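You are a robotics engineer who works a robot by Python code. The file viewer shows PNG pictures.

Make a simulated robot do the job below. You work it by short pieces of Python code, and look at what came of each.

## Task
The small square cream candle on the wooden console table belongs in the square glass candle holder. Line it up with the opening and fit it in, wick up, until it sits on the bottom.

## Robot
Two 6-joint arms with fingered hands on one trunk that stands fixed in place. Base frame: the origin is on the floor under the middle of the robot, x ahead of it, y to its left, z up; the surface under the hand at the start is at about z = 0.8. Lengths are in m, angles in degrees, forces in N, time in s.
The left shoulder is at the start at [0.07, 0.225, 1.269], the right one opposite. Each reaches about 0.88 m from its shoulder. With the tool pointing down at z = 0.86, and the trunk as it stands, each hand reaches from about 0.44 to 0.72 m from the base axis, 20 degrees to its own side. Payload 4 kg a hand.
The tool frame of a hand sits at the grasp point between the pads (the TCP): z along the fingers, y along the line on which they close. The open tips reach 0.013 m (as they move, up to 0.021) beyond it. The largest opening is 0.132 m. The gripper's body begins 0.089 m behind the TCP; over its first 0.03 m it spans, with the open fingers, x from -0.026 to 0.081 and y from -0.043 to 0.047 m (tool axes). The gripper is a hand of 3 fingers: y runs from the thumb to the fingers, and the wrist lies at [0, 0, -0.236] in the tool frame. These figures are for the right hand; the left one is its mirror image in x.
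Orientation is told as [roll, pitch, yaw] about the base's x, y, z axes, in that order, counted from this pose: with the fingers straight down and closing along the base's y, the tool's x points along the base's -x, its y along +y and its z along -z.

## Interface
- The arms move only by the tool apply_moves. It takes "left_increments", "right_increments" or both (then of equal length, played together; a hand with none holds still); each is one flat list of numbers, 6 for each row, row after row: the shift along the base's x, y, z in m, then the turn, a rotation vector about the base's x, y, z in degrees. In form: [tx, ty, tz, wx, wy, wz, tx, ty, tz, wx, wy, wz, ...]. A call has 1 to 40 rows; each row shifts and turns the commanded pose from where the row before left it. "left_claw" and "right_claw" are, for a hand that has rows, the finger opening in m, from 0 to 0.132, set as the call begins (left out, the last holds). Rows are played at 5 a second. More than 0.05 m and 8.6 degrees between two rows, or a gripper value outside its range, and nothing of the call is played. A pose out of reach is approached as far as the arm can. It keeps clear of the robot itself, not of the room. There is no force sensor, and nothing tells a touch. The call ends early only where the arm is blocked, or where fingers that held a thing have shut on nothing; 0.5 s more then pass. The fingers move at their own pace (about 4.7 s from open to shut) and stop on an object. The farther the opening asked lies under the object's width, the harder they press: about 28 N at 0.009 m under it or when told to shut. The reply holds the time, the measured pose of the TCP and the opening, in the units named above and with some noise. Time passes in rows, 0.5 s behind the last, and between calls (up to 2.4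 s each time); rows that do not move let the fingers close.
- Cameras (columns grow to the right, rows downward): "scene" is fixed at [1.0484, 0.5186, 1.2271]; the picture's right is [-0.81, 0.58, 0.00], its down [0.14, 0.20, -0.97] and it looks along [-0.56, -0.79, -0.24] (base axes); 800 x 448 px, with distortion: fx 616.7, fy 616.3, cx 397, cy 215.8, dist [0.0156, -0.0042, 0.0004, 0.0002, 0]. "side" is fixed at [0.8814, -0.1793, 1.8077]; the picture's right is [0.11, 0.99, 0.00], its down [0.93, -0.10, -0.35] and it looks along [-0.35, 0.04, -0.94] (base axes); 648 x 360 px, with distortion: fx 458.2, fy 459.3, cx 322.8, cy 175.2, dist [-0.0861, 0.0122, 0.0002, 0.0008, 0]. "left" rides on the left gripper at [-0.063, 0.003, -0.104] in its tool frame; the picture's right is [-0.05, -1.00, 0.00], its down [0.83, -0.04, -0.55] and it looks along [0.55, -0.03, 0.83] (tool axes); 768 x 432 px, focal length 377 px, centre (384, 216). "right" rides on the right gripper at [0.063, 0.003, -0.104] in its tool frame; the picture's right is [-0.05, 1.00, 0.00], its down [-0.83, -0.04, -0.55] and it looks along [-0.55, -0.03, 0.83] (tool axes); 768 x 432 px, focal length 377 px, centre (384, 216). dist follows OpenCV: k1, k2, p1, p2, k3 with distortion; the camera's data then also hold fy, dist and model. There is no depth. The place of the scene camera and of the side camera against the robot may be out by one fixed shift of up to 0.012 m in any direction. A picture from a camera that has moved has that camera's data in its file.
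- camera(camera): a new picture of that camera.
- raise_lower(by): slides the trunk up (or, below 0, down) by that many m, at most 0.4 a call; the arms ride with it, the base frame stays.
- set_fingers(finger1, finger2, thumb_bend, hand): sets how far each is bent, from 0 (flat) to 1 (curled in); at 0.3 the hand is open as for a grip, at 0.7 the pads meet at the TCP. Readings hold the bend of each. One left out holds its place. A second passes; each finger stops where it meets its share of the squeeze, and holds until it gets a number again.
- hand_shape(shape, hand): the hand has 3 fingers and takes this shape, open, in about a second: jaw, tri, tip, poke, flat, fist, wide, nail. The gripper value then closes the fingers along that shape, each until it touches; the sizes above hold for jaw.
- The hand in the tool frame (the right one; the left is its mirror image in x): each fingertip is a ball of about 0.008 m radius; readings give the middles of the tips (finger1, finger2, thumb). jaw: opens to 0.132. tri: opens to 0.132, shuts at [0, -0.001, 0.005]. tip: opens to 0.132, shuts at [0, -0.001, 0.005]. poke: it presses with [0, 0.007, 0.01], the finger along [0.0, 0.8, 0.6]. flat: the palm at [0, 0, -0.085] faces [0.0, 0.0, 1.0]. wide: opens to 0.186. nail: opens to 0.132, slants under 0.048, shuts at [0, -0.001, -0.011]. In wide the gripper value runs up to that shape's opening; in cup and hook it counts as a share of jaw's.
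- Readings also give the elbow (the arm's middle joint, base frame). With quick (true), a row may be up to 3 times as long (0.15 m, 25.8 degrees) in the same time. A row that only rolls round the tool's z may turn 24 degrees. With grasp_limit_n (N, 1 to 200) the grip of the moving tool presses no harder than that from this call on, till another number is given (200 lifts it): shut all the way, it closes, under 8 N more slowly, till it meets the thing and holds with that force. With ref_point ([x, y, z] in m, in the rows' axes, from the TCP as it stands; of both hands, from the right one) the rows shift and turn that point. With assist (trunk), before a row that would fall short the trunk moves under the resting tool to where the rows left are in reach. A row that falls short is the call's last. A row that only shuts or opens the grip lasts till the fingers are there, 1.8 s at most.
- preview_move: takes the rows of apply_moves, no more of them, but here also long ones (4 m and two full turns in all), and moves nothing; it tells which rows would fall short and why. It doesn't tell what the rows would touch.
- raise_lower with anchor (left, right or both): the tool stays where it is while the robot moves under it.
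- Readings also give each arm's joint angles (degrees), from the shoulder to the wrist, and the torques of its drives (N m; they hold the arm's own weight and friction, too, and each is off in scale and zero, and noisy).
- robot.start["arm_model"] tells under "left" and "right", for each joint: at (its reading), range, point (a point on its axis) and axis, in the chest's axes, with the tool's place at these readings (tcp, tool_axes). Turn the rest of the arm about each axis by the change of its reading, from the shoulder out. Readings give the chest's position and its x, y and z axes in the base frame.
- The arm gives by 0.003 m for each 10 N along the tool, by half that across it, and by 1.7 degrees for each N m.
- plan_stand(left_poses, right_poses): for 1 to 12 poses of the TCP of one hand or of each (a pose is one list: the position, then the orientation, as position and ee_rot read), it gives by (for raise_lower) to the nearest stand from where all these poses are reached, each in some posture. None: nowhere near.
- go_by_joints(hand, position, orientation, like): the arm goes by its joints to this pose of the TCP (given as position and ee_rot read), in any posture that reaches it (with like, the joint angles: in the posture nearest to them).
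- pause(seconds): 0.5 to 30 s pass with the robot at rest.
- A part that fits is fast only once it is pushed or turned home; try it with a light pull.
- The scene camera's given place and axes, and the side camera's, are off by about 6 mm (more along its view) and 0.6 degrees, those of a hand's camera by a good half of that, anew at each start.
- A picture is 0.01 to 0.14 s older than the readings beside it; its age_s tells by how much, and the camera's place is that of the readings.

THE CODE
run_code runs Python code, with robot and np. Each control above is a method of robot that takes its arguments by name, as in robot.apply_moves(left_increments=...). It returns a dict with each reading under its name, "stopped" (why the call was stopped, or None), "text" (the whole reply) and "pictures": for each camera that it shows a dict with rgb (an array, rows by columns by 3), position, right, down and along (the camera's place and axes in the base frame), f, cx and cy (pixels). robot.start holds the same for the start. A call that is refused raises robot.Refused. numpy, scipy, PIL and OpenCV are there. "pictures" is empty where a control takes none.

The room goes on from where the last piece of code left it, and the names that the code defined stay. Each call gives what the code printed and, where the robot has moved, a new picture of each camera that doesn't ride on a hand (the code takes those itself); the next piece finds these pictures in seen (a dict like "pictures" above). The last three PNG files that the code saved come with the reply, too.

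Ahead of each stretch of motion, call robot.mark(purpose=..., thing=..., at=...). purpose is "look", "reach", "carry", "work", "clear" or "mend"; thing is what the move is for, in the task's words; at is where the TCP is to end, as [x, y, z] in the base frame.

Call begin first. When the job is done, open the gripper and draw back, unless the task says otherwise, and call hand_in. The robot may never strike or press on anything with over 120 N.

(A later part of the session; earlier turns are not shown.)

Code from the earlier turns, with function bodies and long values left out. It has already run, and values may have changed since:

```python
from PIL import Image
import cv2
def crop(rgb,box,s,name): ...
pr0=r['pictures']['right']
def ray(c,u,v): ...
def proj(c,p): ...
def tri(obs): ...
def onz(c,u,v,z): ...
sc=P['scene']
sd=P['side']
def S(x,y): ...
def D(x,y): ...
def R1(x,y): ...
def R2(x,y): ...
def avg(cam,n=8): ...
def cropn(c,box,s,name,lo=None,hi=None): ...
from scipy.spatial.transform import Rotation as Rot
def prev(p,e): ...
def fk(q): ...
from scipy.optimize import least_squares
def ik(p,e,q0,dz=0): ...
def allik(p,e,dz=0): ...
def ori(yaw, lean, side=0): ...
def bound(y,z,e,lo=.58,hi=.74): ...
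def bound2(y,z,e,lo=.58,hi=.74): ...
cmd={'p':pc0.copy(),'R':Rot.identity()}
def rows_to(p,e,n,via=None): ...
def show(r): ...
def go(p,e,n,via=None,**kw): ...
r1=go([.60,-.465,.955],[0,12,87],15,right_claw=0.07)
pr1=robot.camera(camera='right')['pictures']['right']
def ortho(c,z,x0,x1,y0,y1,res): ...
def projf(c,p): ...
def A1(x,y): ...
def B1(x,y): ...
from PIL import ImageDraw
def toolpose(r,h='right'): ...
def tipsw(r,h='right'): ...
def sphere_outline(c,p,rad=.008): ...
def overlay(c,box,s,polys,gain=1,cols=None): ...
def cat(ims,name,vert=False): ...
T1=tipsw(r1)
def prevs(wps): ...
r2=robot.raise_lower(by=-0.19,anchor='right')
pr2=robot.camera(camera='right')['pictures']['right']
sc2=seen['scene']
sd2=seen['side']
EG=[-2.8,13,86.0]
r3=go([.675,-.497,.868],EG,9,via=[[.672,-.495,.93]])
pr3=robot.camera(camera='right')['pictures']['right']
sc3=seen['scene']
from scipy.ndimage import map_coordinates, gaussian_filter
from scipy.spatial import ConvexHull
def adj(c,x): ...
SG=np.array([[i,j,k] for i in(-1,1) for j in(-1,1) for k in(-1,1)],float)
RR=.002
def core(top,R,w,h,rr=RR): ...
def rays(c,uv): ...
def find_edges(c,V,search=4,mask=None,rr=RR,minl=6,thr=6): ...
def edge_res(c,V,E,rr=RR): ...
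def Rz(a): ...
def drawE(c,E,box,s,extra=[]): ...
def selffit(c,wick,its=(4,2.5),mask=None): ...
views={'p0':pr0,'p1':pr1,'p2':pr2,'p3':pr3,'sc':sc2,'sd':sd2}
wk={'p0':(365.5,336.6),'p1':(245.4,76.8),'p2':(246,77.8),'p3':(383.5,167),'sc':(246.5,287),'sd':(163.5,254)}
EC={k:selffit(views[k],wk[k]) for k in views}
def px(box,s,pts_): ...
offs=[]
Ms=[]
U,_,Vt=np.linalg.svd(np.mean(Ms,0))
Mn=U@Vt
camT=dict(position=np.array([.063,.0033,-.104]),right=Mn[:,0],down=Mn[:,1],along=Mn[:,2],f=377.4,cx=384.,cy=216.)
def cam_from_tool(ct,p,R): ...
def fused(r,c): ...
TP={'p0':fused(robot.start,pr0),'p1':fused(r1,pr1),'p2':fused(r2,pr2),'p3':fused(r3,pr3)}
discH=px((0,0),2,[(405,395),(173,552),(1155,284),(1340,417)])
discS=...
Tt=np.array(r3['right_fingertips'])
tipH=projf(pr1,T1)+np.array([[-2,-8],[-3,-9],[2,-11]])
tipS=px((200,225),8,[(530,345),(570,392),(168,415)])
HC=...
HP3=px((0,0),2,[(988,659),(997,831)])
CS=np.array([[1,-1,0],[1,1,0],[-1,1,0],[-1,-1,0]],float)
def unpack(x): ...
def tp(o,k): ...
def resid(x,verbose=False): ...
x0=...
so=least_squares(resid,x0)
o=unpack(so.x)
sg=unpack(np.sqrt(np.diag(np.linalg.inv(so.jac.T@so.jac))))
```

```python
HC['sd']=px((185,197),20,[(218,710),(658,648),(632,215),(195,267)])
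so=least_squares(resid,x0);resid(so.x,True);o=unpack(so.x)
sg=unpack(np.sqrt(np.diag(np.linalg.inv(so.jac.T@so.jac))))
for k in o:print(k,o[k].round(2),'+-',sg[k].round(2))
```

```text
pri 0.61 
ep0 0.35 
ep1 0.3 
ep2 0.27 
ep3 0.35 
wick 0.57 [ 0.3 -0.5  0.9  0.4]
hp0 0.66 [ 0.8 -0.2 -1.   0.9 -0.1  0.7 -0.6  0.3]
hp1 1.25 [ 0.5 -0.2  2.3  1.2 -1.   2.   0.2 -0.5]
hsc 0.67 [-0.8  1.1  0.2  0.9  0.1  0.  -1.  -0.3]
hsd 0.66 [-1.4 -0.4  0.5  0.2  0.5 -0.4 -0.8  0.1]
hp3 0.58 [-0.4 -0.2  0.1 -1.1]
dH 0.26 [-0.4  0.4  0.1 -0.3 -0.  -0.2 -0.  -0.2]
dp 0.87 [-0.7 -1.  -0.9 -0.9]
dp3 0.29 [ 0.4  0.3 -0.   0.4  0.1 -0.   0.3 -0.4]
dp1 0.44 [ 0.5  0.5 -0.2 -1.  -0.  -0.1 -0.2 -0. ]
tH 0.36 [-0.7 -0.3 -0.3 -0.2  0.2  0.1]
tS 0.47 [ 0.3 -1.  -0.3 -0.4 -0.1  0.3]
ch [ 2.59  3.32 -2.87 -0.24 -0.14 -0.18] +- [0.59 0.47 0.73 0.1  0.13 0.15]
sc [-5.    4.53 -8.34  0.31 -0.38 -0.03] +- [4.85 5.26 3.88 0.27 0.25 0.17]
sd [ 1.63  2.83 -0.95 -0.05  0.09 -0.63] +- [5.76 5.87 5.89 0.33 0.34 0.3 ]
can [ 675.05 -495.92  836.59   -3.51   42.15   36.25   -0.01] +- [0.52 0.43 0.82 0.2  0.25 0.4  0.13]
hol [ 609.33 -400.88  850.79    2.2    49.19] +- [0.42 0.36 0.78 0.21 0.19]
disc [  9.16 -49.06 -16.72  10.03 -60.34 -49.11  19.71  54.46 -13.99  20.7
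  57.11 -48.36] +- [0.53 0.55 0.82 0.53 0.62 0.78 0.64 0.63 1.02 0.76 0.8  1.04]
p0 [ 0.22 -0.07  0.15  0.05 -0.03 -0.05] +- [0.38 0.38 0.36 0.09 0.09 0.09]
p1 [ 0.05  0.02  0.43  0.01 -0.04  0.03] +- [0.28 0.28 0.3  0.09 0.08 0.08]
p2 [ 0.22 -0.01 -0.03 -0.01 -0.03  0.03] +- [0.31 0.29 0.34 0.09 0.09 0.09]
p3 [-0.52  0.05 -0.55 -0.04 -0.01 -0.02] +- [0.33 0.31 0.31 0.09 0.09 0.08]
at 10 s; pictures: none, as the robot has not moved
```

```python
robot.mark(purpose='reach',thing='square cream candle',at=[0.674,-0.496,0.834])
r4=go([.674,-.4958,.8338],EG,6,right_claw=0.054)
pr4=robot.camera(camera='right')['pictures']['right']
sc4=robot.camera(camera='scene')['pictures']['scene']
ct=adj(camT,o['ch']);SC=adj(sc,o['sc']);SD=adj(sd,o['sd'])
TP['p4']=fused(r4,pr4);print(TP['p4'][0])
def hc(k,pic):
    d=cam_from_tool(ct,*(tp(o,k) if k in o else TP[k]));d['rgb']=pic['rgb'];return d
def fx(C,pic):
    d=dict(C);d['rgb']=pic['rgb'];return d
def boxl(top,R,w,h):
    a=(CS[[0,1,2,3,0]]*w/2)@R.T+top;b=a-R[:,2]*h
    return [a,b]+[np.array([a[i],b[i]]) for i in range(4)]
cn=o['can'];BX=boxl(cn[:3]/1e3,Rz(cn[3]),cn[4]/1e3,cn[5]/1e3)
c4=hc('p4',pr4)
overlay(c4,(220,60,560,280),4,BX+[sphere_outline(c4,t) for t in tipsw(r4)]).save('a.png')
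s4=fx(SC,sc4)
overlay(s4,(205,250,300,325),11,[sphere_outline(s4,t) for t in tipsw(r4)],1.7).save('b.png')
print(tipsw(r4))
```

```text
stopped None
clock 11.4
right_position [0.6727, -0.4969, 0.8326]
right_ee_rot [-2.4, 12.9, 86.1]
right_gripper_width 0.0538
right_bend [0.54, 0.54, 0.54]
right_fingertips [[0.0124, 0.035, 0.0048], [-0.0123, 0.0352, 0.0056], [0.0007, -0.0353, 0.0043]]
right_joint angles [112.9, 22.4, 0.0, 43.7, 157.5, 62.1, -7.8]
right_joint torques [17.72, -1.84, -0.09, -7.59, -0.19, -0.41, -0.11]
chest position [0.0202, -0.0, 1.0799]
chest axes [[0.9998, 0.0, -0.0194], [0.0, 1.0, 0.0], [0.0194, 0.0, 0.9998]]
[ 0.6729 -0.4966  0.8325]
[[ 0.6371 -0.508   0.8293]
 [ 0.6386 -0.4841  0.823 ]
 [ 0.708  -0.5006  0.83  ]]
at 11 s; pictures: scene, side, a.png, b.png
```

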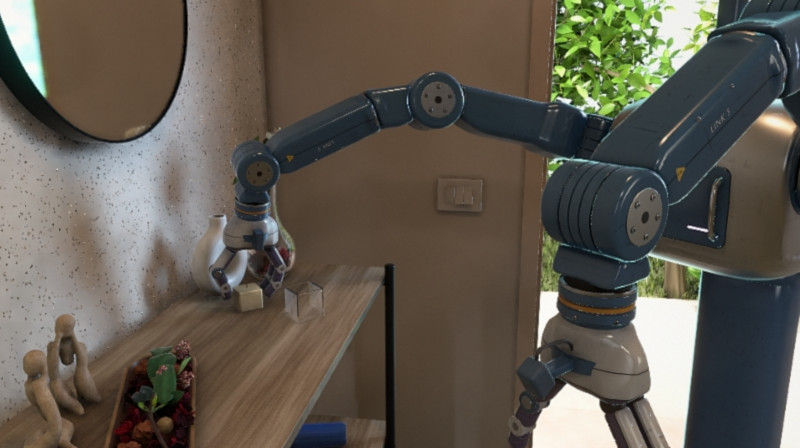

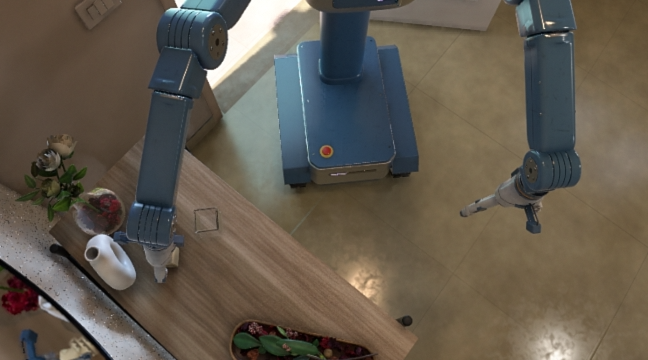

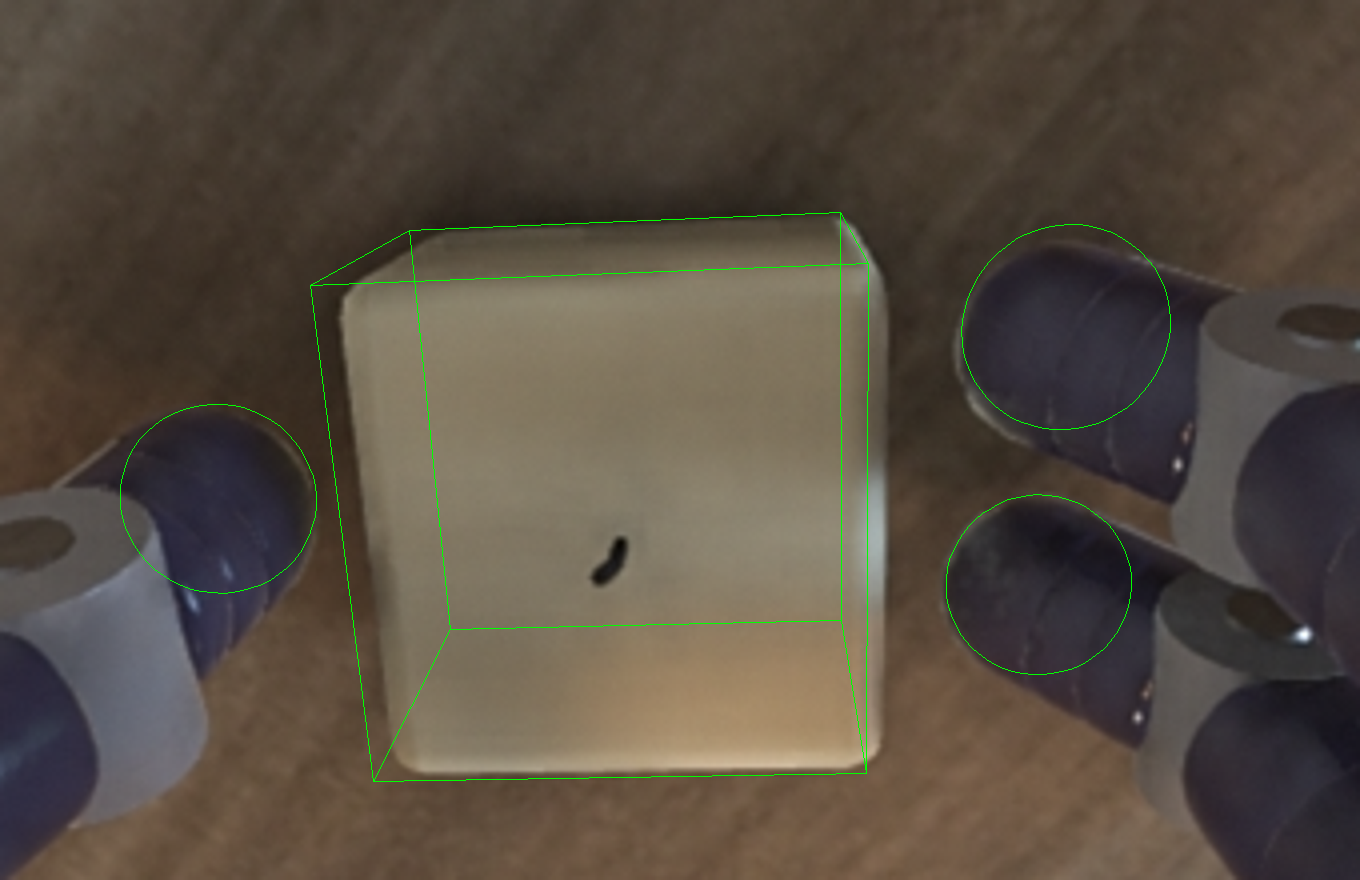

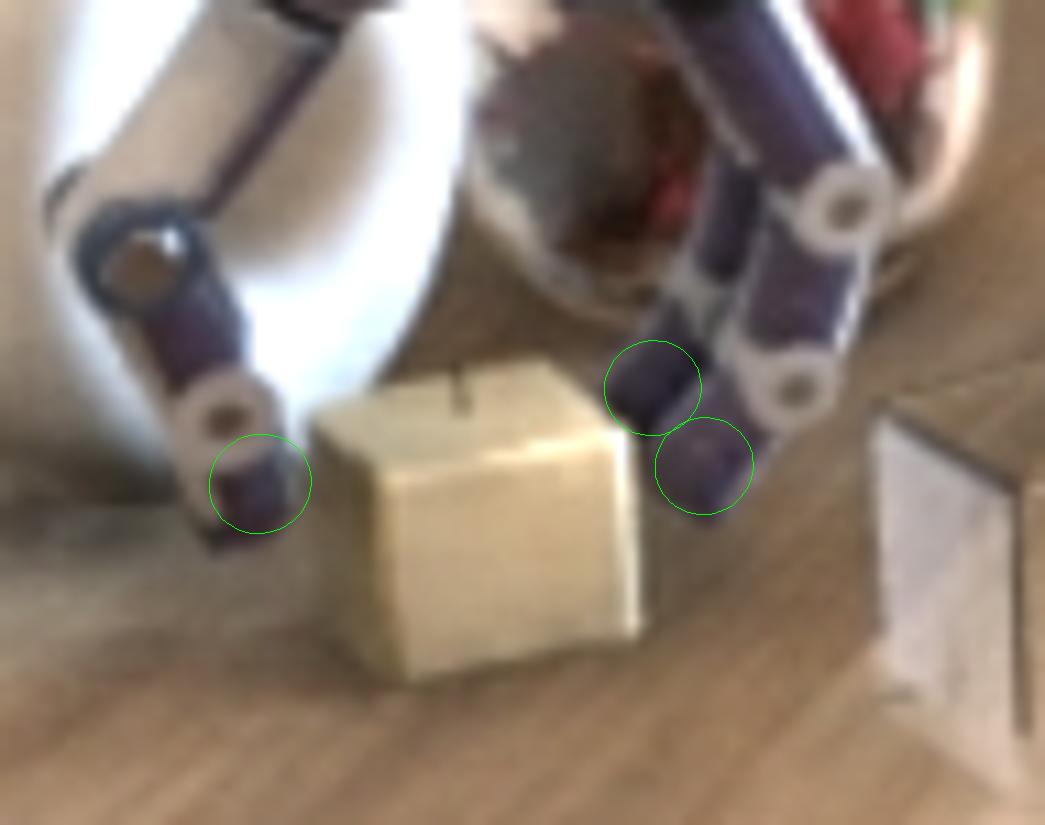

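```python
def fitcandle(c,top,R,w,h,its=(7,3,2),mask=None,free_rot=True,rp=3.):
    x=np.zeros(6)
    def VV(x):return core(top+x[:3]*1e-3,Rot.from_rotvec(np.radians(x[3:])).as_matrix()@R,w,h)
    for s in its:
        E=find_edges(c,VV(x),s,mask,thr=2.5)
        so=least_squares(lambda x:np.r_[edge_res(c,VV(x),E)/.3,x[:3]/10,x[3:5]/(rp if free_rot else .1)],x,loss='soft_l1');x=so.x
    print('fit',x.round(2),'rms',np.std(so.fun).round(2),'sd',np.sqrt(np.diag(np.linalg.inv(so.jac.T@so.jac))).round(2))
    return x,E
x,E=fitcandle(c4,cn[:3]/1e3,Rz(cn[3]),cn[4]/1e3,cn[5]/1e3,free_rot=False)
EC['p4']=E
drawE(c4,E,(280,100,470,270),5).save('a.png')
import inspect
def resid2(x,verbose=False):
    r=resid(x,verbose).copy()
    for i in range(len(TP)): r[18+6*i:21+6*i]*=.5
    return r
so=least_squares(resid2,np.r_[so.x,np.zeros(6)]);resid(so.x,True);o=unpack(so.x)
sg=unpack(np.sqrt(np.diag(np.linalg.inv(so.jac.T@so.jac))))
for k in o:print(k,o[k].round(2),'+-',sg[k].round(2))
p,R=tp(o,'p4');print(p,np.array(r4['right_fingertips'])@R.T+p)
```

```text
fit [-1.52  0.31 -0.12 -0.2  -0.01 -0.12] rms 0.72 sd [0.03 0.08 0.1  0.15 0.1  0.11]
pri 0.76 
ep0 0.38 
ep1 0.31 
ep2 0.25 
ep3 0.33 
ep4 0.41 
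wick 0.69 [ 0.3 -0.9  1.   0.3]
hp0 0.63 [ 0.8 -0.2 -1.1  0.8 -0.1  0.6 -0.5  0.3]
hp1 1.22 [ 0.6 -0.3  2.3  1.2 -1.   1.9  0.3 -0.6]
hsc 0.66 [-0.9  1.   0.1  0.8  0.   0.2 -1.  -0.2]
hsd 0.66 [-1.4 -0.3  0.5  0.3  0.5 -0.4 -0.8  0.1]
hp3 0.5 [-0.4 -0.1  0.  -0.9]
dH 0.26 [-0.4  0.5  0.  -0.2 -0.  -0.1 -0.  -0.2]
dp 0.83 [-0.6 -0.9 -0.9 -0.8]
dp3 0.35 [ 0.5  0.5  0.   0.6  0.1  0.1  0.3 -0.2]
dp1 0.46 [ 0.5  0.4 -0.2 -1.  -0.1 -0.3 -0.3 -0.2]
tH 0.26 [-0.4 -0.3 -0.  -0.2  0.2  0.2]
tS 0.43 [ 0.5 -0.9 -0.1 -0.3 -0.1  0.2]
ch [ 2.1   3.18 -2.56 -0.27 -0.02 -0.1 ] +- [0.58 0.46 0.75 0.1  0.13 0.17]
sc [-6.78  5.31 -5.43  0.37 -0.31 -0.17] +- [4.91 5.26 4.39 0.27 0.25 0.18]
sd [ 0.99  2.99  1.13 -0.05  0.09 -0.57] +- [5.77 5.87 6.01 0.34 0.34 0.3 ]
can [ 674.42 -495.86  836.89   -3.63   41.89   36.3    -0.07] +- [0.61 0.52 0.87 0.2  0.25 0.4  0.13]
hol [ 609.05 -401.03  851.06    2.13   49.08] +- [0.55 0.49 0.84 0.23 0.21]
disc [  9.22 -49.16 -16.54  10.11 -60.5  -48.79  19.77  54.04 -14.16  20.82
  56.54 -48.46] +- [0.53 0.57 0.83 0.53 0.64 0.79 0.66 0.65 1.03 0.79 0.82 1.05]
p0 [ 0.29 -0.25  0.21  0.04  0.02 -0.05] +- [0.68 0.66 0.6  0.09 0.09 0.09]
p1 [-0.12  0.05  0.49  0.   -0.03  0.03] +- [0.44 0.44 0.46 0.09 0.09 0.08]
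p2 [ 0.2   0.02 -0.2  -0.   -0.    0.01] +- [0.48 0.44 0.53 0.1  0.1  0.09]
p3 [-1.22  0.22 -0.61 -0.03 -0.01 -0.04] +- [0.44 0.44 0.43 0.09 0.09 0.08]
p4 [ 0.74 -0.04  0.17  0.05 -0.01  0.03] +- [0.46 0.44 0.49 0.09 0.1  0.09]
[ 0.6737 -0.4966  0.8327] [[ 0.6381 -0.5078  0.8293]
 [ 0.6395 -0.4839  0.823 ]
 [ 0.7089 -0.5003  0.83  ]]
at 11 s; pictures: a.png
```

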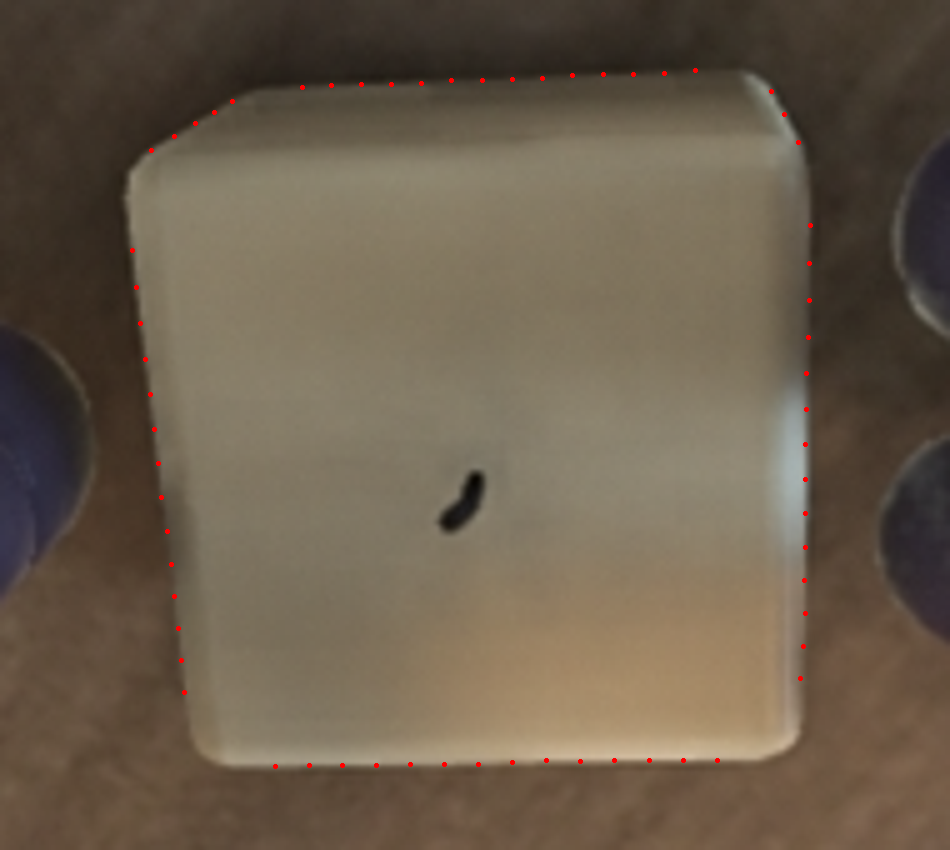

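```python
ct=adj(camT,o['ch']);SC=adj(sc,o['sc']);SD=adj(sd,o['sd']);cn=o['can'].copy();ho=o['hol'].copy()
r5=robot.apply_moves(right_increments=[0.0003,0.0005,0.0012,0,0,0]+[0]*6*4,right_claw=0.0,grasp_limit_n=8)
cmd['p']=cmd['p']+[0.0003,0.0005,0.0012]
show(r5)
pr5=robot.camera(camera='right')['pictures']['right']
sc5=robot.camera(camera='scene')['pictures']['scene']
T5=fused(r5,pr5)
def hcam(T,pic):
    d=cam_from_tool(ct,*T);d['rgb']=pic['rgb'];return d
c5=hcam(T5,pr5)
x5,E=fitcandle(c5,cn[:3]/1e3,Rz(cn[3]),cn[4]/1e3,cn[5]/1e3)
drawE(c5,E,(240,80,520,280),4).save('a.png')
s5=fx(SC,sc5)
overlay(s5,(205,250,300,325),11,[],1.7).save('b.png')
print(tipsw(r5))
```

```text
stopped None
clock 12.9
right_position [0.6743, -0.4952, 0.8339]
right_ee_rot [-2.4, 13.1, 86.1]
right_gripper_width 0.0386
right_bend [0.58, 0.58, 0.58]
right_fingertips [[0.0123, 0.0271, 0.0043], [-0.0124, 0.0271, 0.0053], [0.0002, -0.0285, 0.0043]]
right_joint angles [113.0, 22.3, 0.0, 43.5, 157.5, 62.2, -7.8]
right_joint torques [16.8, -2.72, 0.04, -8.23, -0.14, -0.31, -0.15]
chest position [0.02, 0.0001, 1.0799]
chest axes [[0.9998, 0.0, -0.0192], [0.0, 1.0, 0.0], [0.0192, 0.0, 0.9998]]
fit [ 0.04  0.18 -0.48 -0.39 -0.08  0.11] rms 0.98 sd [0.04 0.08 0.12 0.16 0.29 0.11]
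[[ 0.6466 -0.5066  0.8314]
 [ 0.6482 -0.4828  0.8248]
 [ 0.7028 -0.498   0.8309]]
at 13 s; pictures: scene, side, a.png, b.png
```

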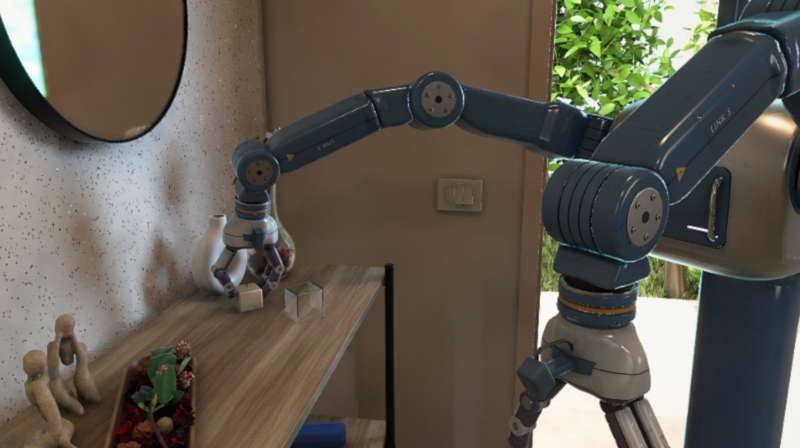

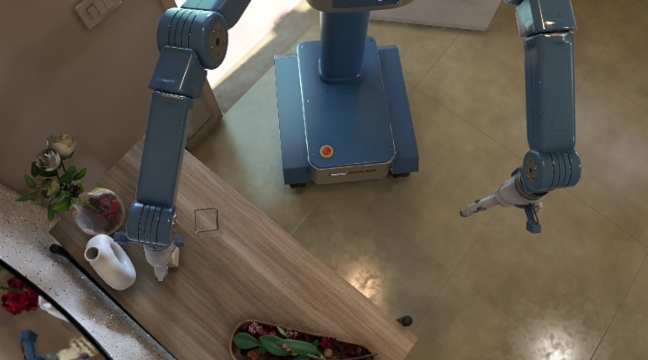

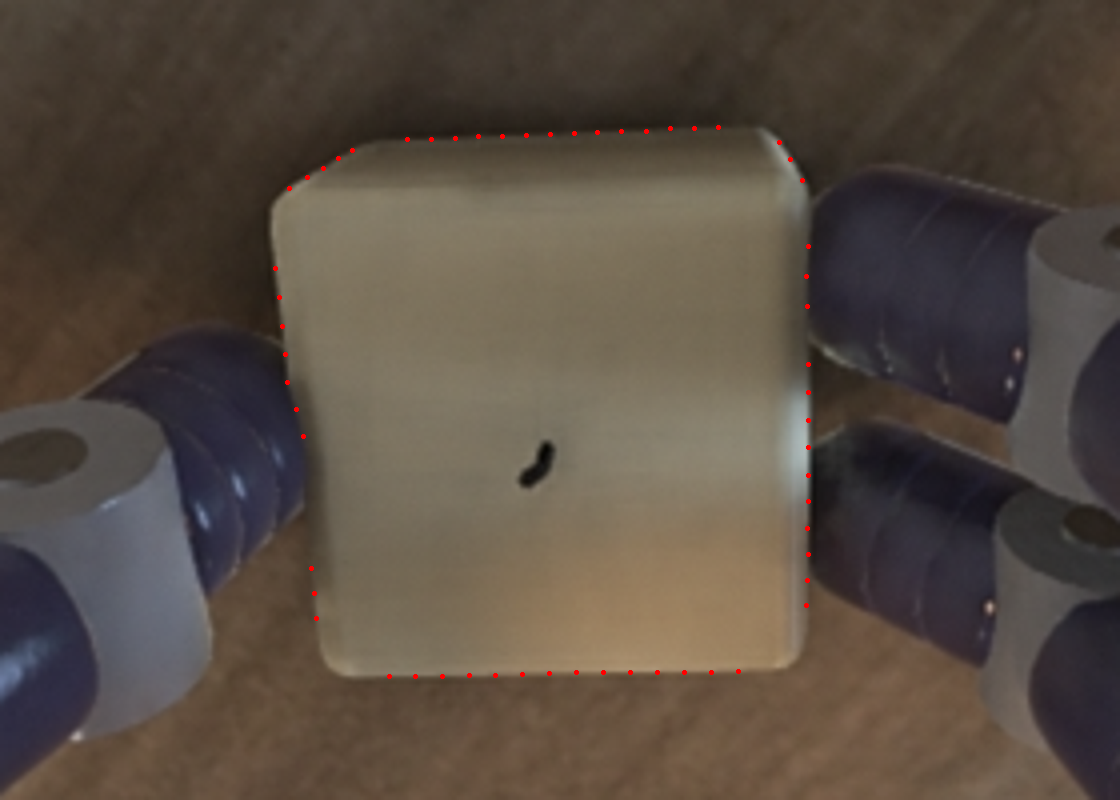

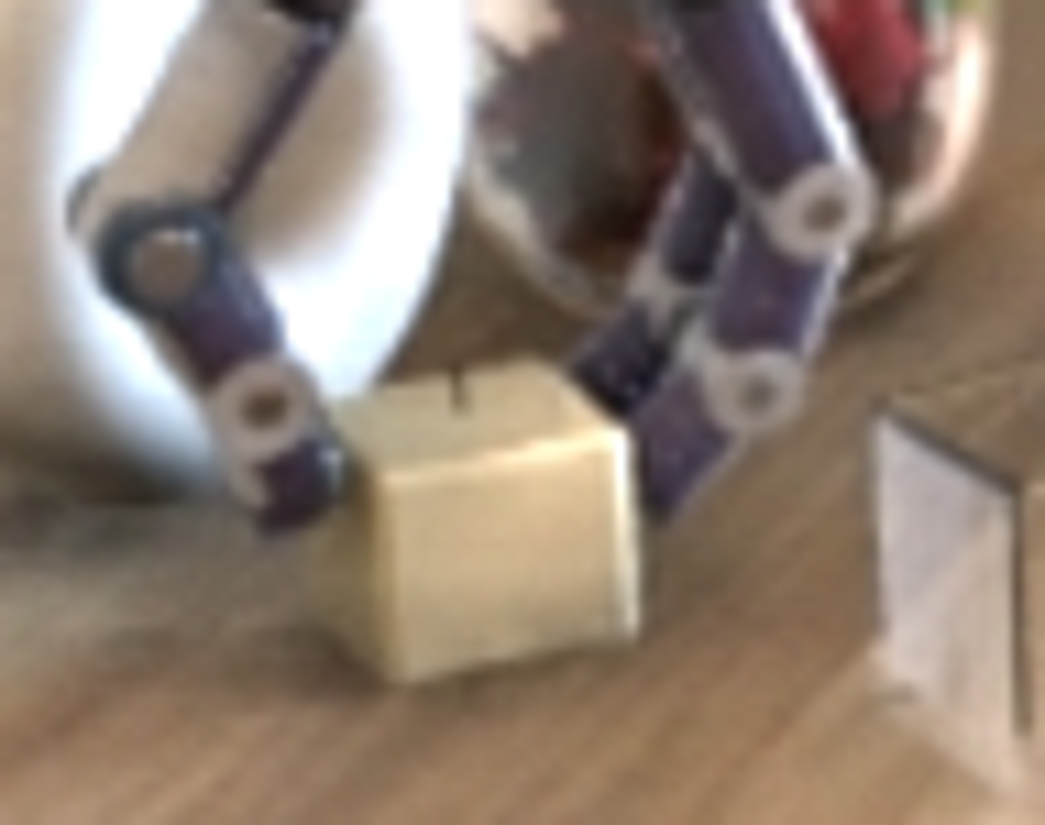

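```python
robot.mark(purpose='carry',thing='square cream candle',at=[0.609,-0.4005,0.87])
EH=[-2.8,13,86.0+5.7]
r6=go([.6089,-.4005,.902],EH,14,via=[[.6743,-.4953,.915],[.635,-.438,.93]])
pr6=robot.camera(camera='right')['pictures']['right']
sc6=robot.camera(camera='scene')['pictures']['scene']
T6=fused(r6,pr6);c6=hcam(T6,pr6)
# candle in tool frame
top5=cn[:3]/1e3+x5[:3]/1e3;R5=Rot.from_rotvec(np.radians(x5[3:])).as_matrix()@Rz(cn[3])
ctop=T5[1].T@(top5-T5[0]);cR=T5[1].T@R5
top6=T6[0]+T6[1]@ctop;R6=T6[1]@cR
x6,E=fitcandle(c6,top6,R6,cn[4]/1e3,cn[5]/1e3,its=(4,2))
top6=top6+x6[:3]/1e3;R6=Rot.from_rotvec(np.radians(x6[3:])).as_matrix()@R6
print(top6,Rot.from_matrix(R6).as_euler('xyz',degrees=True),'bottom',top6-R6[:,2]*cn[5]/1e3,ho)
def rim(h,w):return CS[[0,1,2,3,0]]@Rz(h[3]).T*w/2e3+h[:3]/1e3
drawE(c6,E,(270,60,490,270),5,[rim(ho,ho[4])]).save('a.png')
s6=fx(SC,sc6)
overlay(s6,(260,225,355,330),9,[],1.7).save('b.png')
```

```text
stopped None
clock 16.1
right_position [0.608, -0.4, 0.9015]
right_ee_rot [-3.0, 13.3, 91.9]
right_gripper_width 0.036
right_bend [0.61, 0.58, 0.59]
right_fingertips [[0.0117, 0.0244, 0.0051], [-0.0114, 0.028, 0.0058], [-0.0002, -0.0264, 0.0042]]
right_joint angles [139.6, 18.0, 0.0, 82.9, 147.1, 52.3, 5.0]
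right_joint torques [15.43, -2.86, -0.08, -7.26, -0.1, -0.2, -0.14]
chest position [0.0202, 0.0001, 1.0799]
chest axes [[0.9998, 0.0, -0.0194], [0.0, 1.0, 0.0], [0.0194, 0.0, 0.9998]]
fit [ 0.31  1.04 -2.42 -0.02  0.19 -0.9 ] rms 2.76 sd [0.08 0.22 0.28 0.68 0.46 0.39]
[ 0.6079 -0.3983  0.9012] [-0.6771 -0.442   1.5331] bottom [ 0.6082 -0.3988  0.8649] [ 609.0516 -401.0317  851.0609    2.1324   49.0833]
at 16 s; pictures: scene, side, a.png, b.png
```

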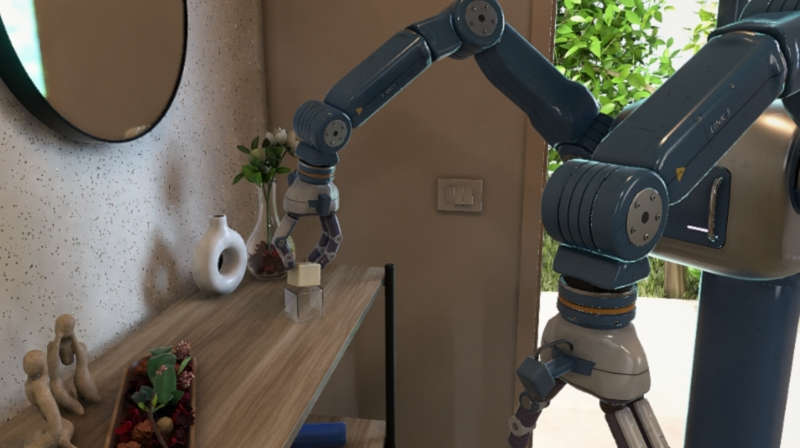

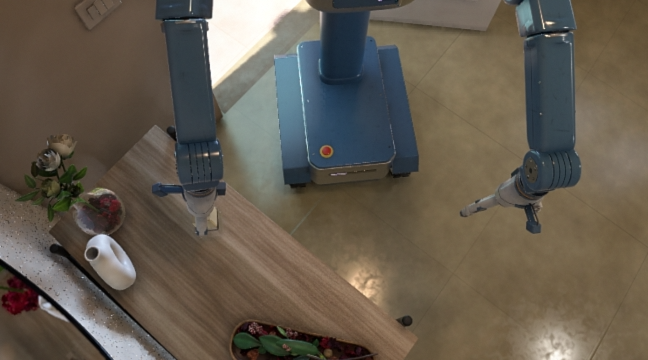

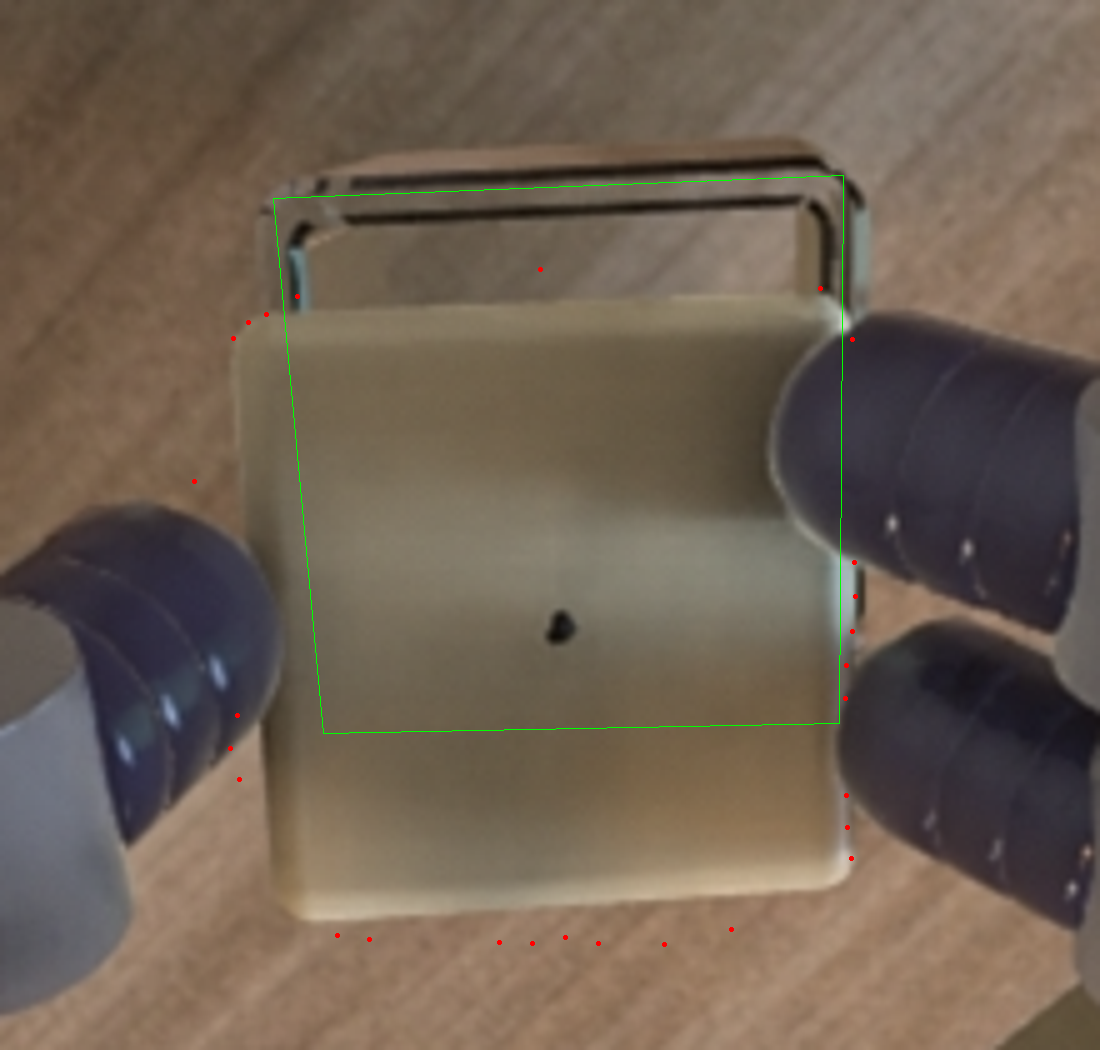

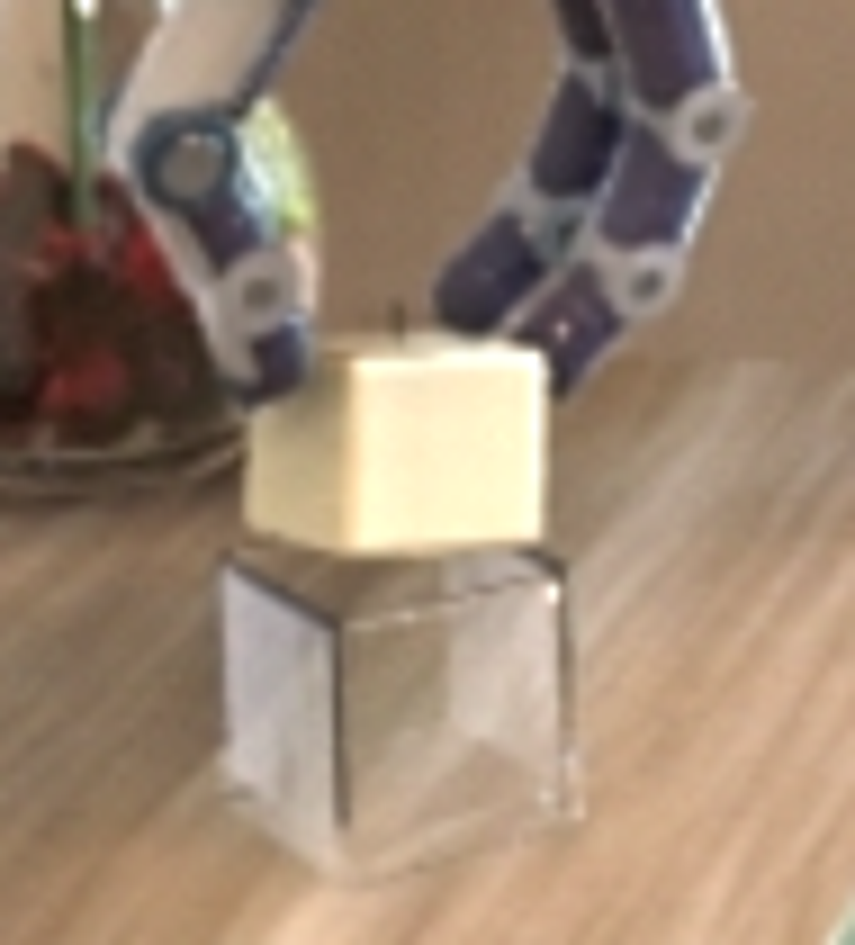

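```python
q=robot.camera(camera='right');pr7=q['pictures']['right']
sc7=robot.camera(camera='scene')['pictures']['scene'];sd7=robot.camera(camera='side')['pictures']['side']
print(pr6['position'],pr7['position'],np.abs(pr7['rgb'].astype(int)-pr6['rgb']).mean())
c7=hcam(T6,pr7);s7=fx(SC,sc7);d7=fx(SD,sd7)
cat([overlay(c,(300,80,460,260),5,[],1.3) for c in (c6,c7)],'a.png')
cat([overlay(s,(278,250,333,298),14,[],1.15) for s in (s6,s7)],'b.png')
overlay(d7,(180,195,235,250),14,[],1.3).save('c.png')
```

```text
[ 0.5992 -0.4369  1.0162] [ 0.5992 -0.4369  1.0162] 2.152463308577675
at 16 s; pictures: a.png, b.png, c.png
```

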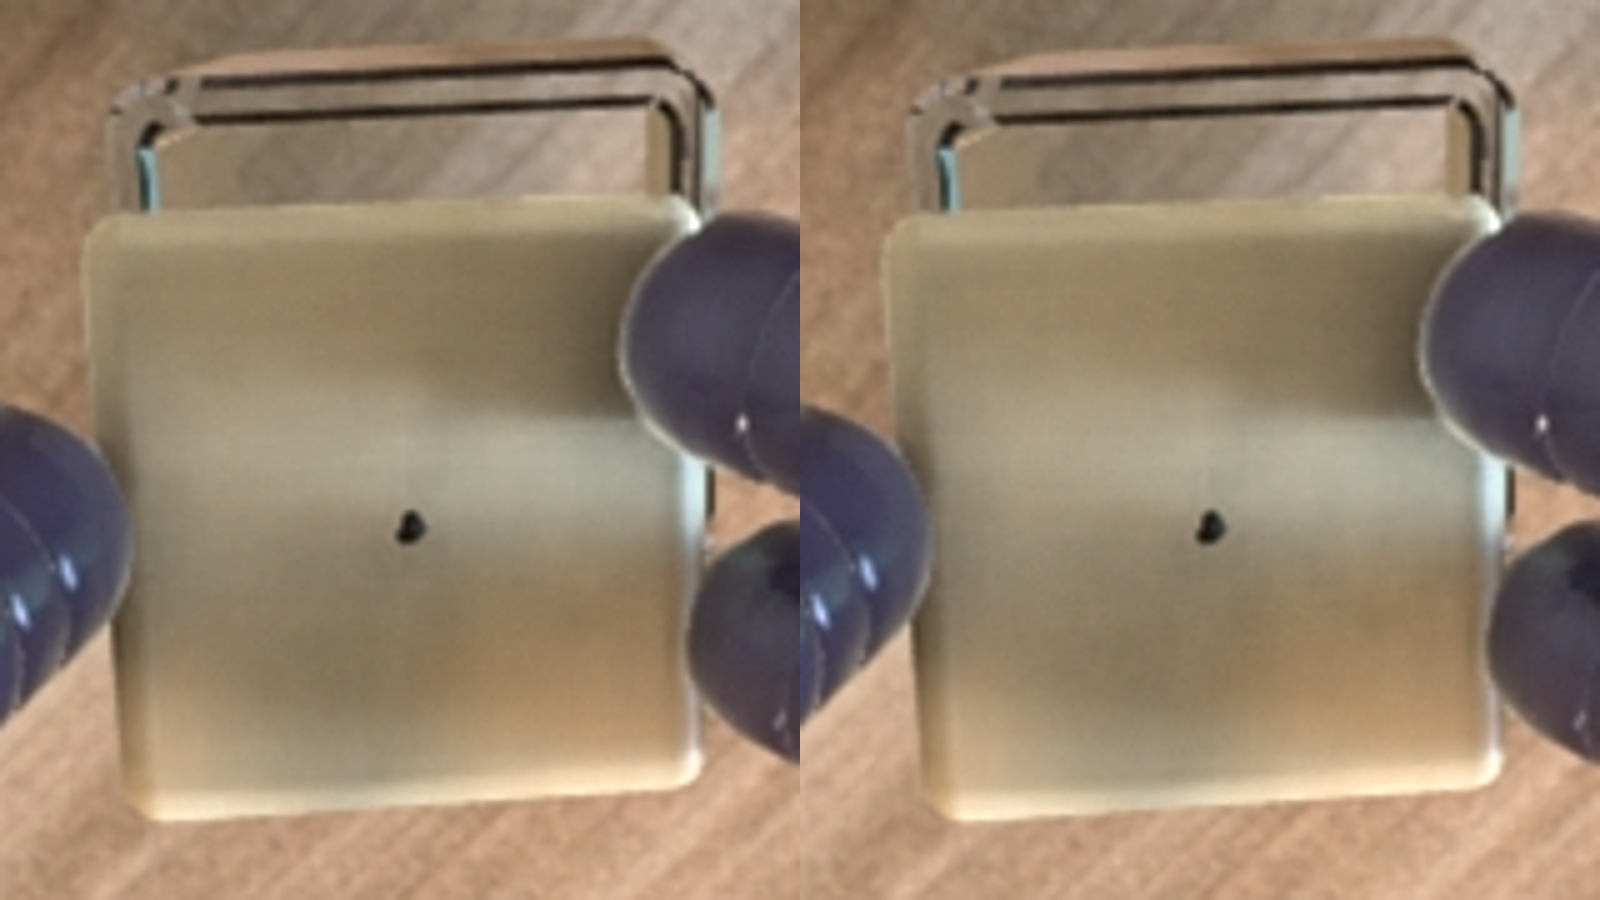

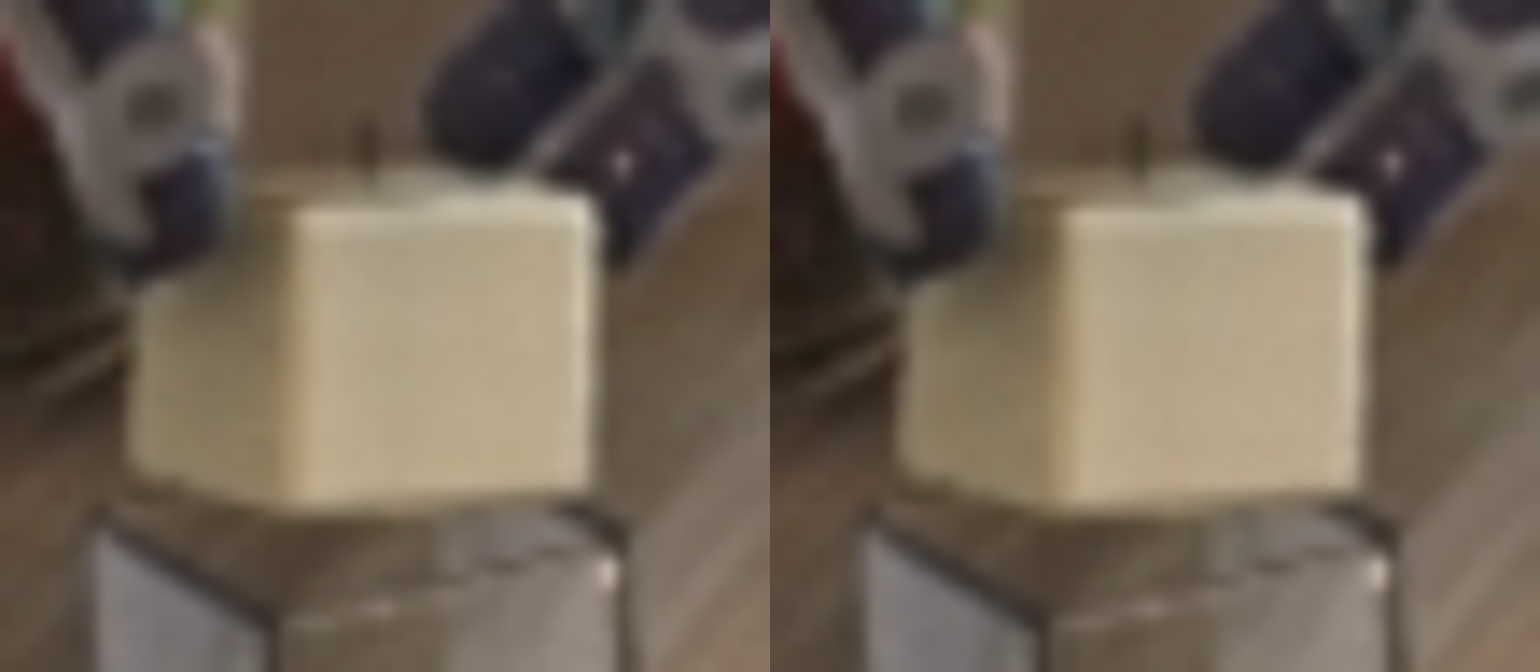

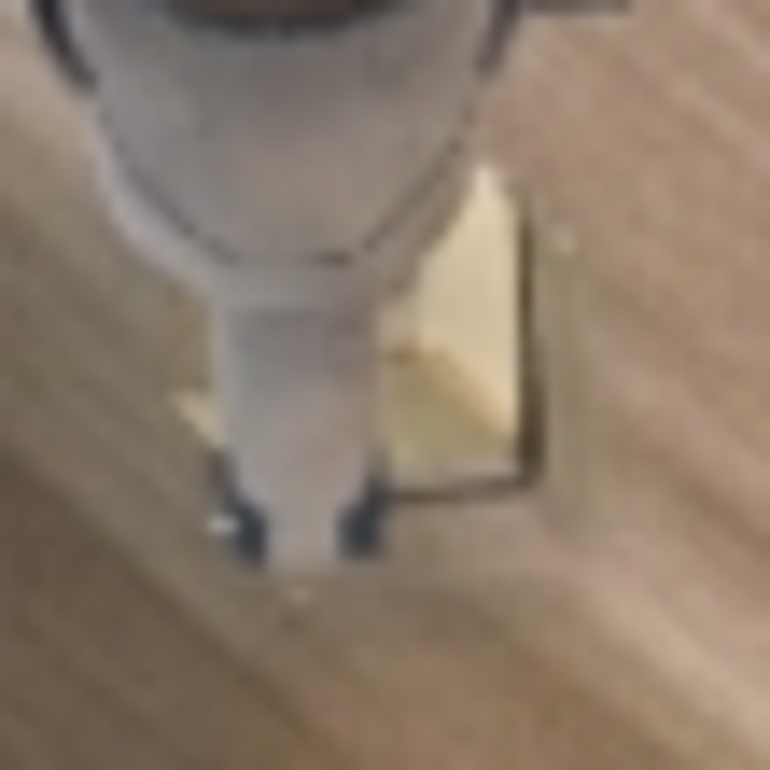

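```python
W=cn[4]/1e3;Hh=cn[5]/1e3
def idx(i,j,k):return int(np.where((SG==[i,j,k]).all(1))[0][0])
bH=(300,80);bS=(278,250)
EH6=[(idx(1,-1,1),idx(-1,-1,1),px(bH,5,[(160,211),(300,206),(450,200),(620,195)])),
     (idx(1,1,1),idx(-1,1,1),px(bH,5,[(180,819),(400,804),(650,787)])),
     (idx(1,-1,1),idx(1,1,1),px(bH,5,[(84,270),(92,380),(115,680),(122,770)])),
     (idx(-1,-1,1),idx(-1,1,1),px(bH,5,[(705,480),(705,530),(702,750)]))]
ES6=[(idx(1,1,-1),idx(-1,1,-1),px(bS,14,[(330,512),(450,505),(560,498)])),
     (idx(1,-1,-1),idx(1,1,-1),px(bS,14,[(160,480),(250,508)])),
     (idx(1,-1,-1),idx(1,-1,1),px(bS,14,[(128,340),(122,440)])),
     (idx(-1,1,-1),idx(-1,1,1),px(bS,14,[(600,240),(596,350),(592,470)]))]
def pose(x):return x[:3]/1e3,Rot.from_euler('xyz',x[3:6],degrees=True).as_matrix()
def f(x):
    t,R=pose(x);V=core(t,R,W,Hh)
    return np.r_[edge_res(c6,V,EH6)/.3,edge_res(s6,V,ES6)/.3,(projf(s6,t)[0]-px(bS,14,(368,187)))/.4,
      (projf(s6,t+R@[W/2-.0007,W/2-.0007,-.0007])[0]-px(bS,14,(292,210)))/.4,(projf(s6,t+R@[-W/2+.0007,W/2-.0007,-.0007])[0]-px(bS,14,(597,198)))/.4]
s=least_squares(f,[608,-398,898,15,0,2]);print(s.x,s.fun.round(1),np.sqrt(np.diag(np.linalg.inv(s.jac.T@s.jac))))
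t6,R6=pose(s.x)
print('bottom',t6-R6[:,2]*Hh);print(boxl(t6,R6,W,Hh)[1])
print('tips in candle frame',((np.array(r6['right_fingertips'])@T6[1].T+T6[0])-t6)@R6*1e3)
print('before',((np.array(r5['right_fingertips'])@T5[1].T+T5[0])-top5)@R5*1e3)
B=boxl(t6,R6,W,Hh)+[rim(ho,ho[4])]
cat([overlay(c6,(300,80,460,260),4,B,1.3),overlay(s6,(270,245,340,325),9,B,1.15)],'a.png')
overlay(d7,(180,195,235,250),14,B,1.3).save('c.png')
g=lambda p:cv2.cvtColor(p['rgb'],cv2.COLOR_RGB2GRAY).astype(np.float32)
for bx in [(315,200,445,255),(310,112,420,135),(370,170,400,200)]:
    w=np.eye(2,3,dtype=np.float32)
    print(cv2.findTransformECC(g(pr6)[bx[1]:bx[3],bx[0]:bx[2]],g(pr7)[bx[1]:bx[3],bx[0]:bx[2]],w,cv2.MOTION_TRANSLATION)[1][:,2])
print(pr6['age_s'],pr7['age_s'])
```

```text
[ 606.684  -399.9545  895.0148    8.3929   -9.0903    1.1714] [ 0.3  0.2  0.4 -0.4  1.   0.1 -0.8  0.2  0.4  0.1  0.   1.3  1.1 -1.9
  0.5  0.5  0.4  1.   1.5  1.1  1.6  1.5  1.5  1.7 -0.3  0.3  1.   1.3
 -0.7  1.6] [0.0622 0.0592 0.1824 0.7404 0.495  0.1623]
bottom [ 0.6122 -0.3945  0.8596]
[[ 0.6338 -0.4148  0.8598]
 [ 0.632  -0.3734  0.8659]
 [ 0.5907 -0.3743  0.8593]
 [ 0.5925 -0.4157  0.8532]
 [ 0.6338 -0.4148  0.8598]]
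tips in candle frame [[-22.5503 -11.7522   8.0698]
 [-27.3285   9.4367  -0.6055]
 [ 27.4465   0.1154  -1.0152]]
before [[-27.2696 -13.1807  -5.0843]
 [-27.0776  10.7019 -11.462 ]
 [ 28.3601  -1.2253  -5.5024]]
[ 0.0003 -0.0021]
[ 0.009  -0.0076]
[-0.0323  0.0013]
0.09 0.09
at 16 s; pictures: a.png, c.png
```

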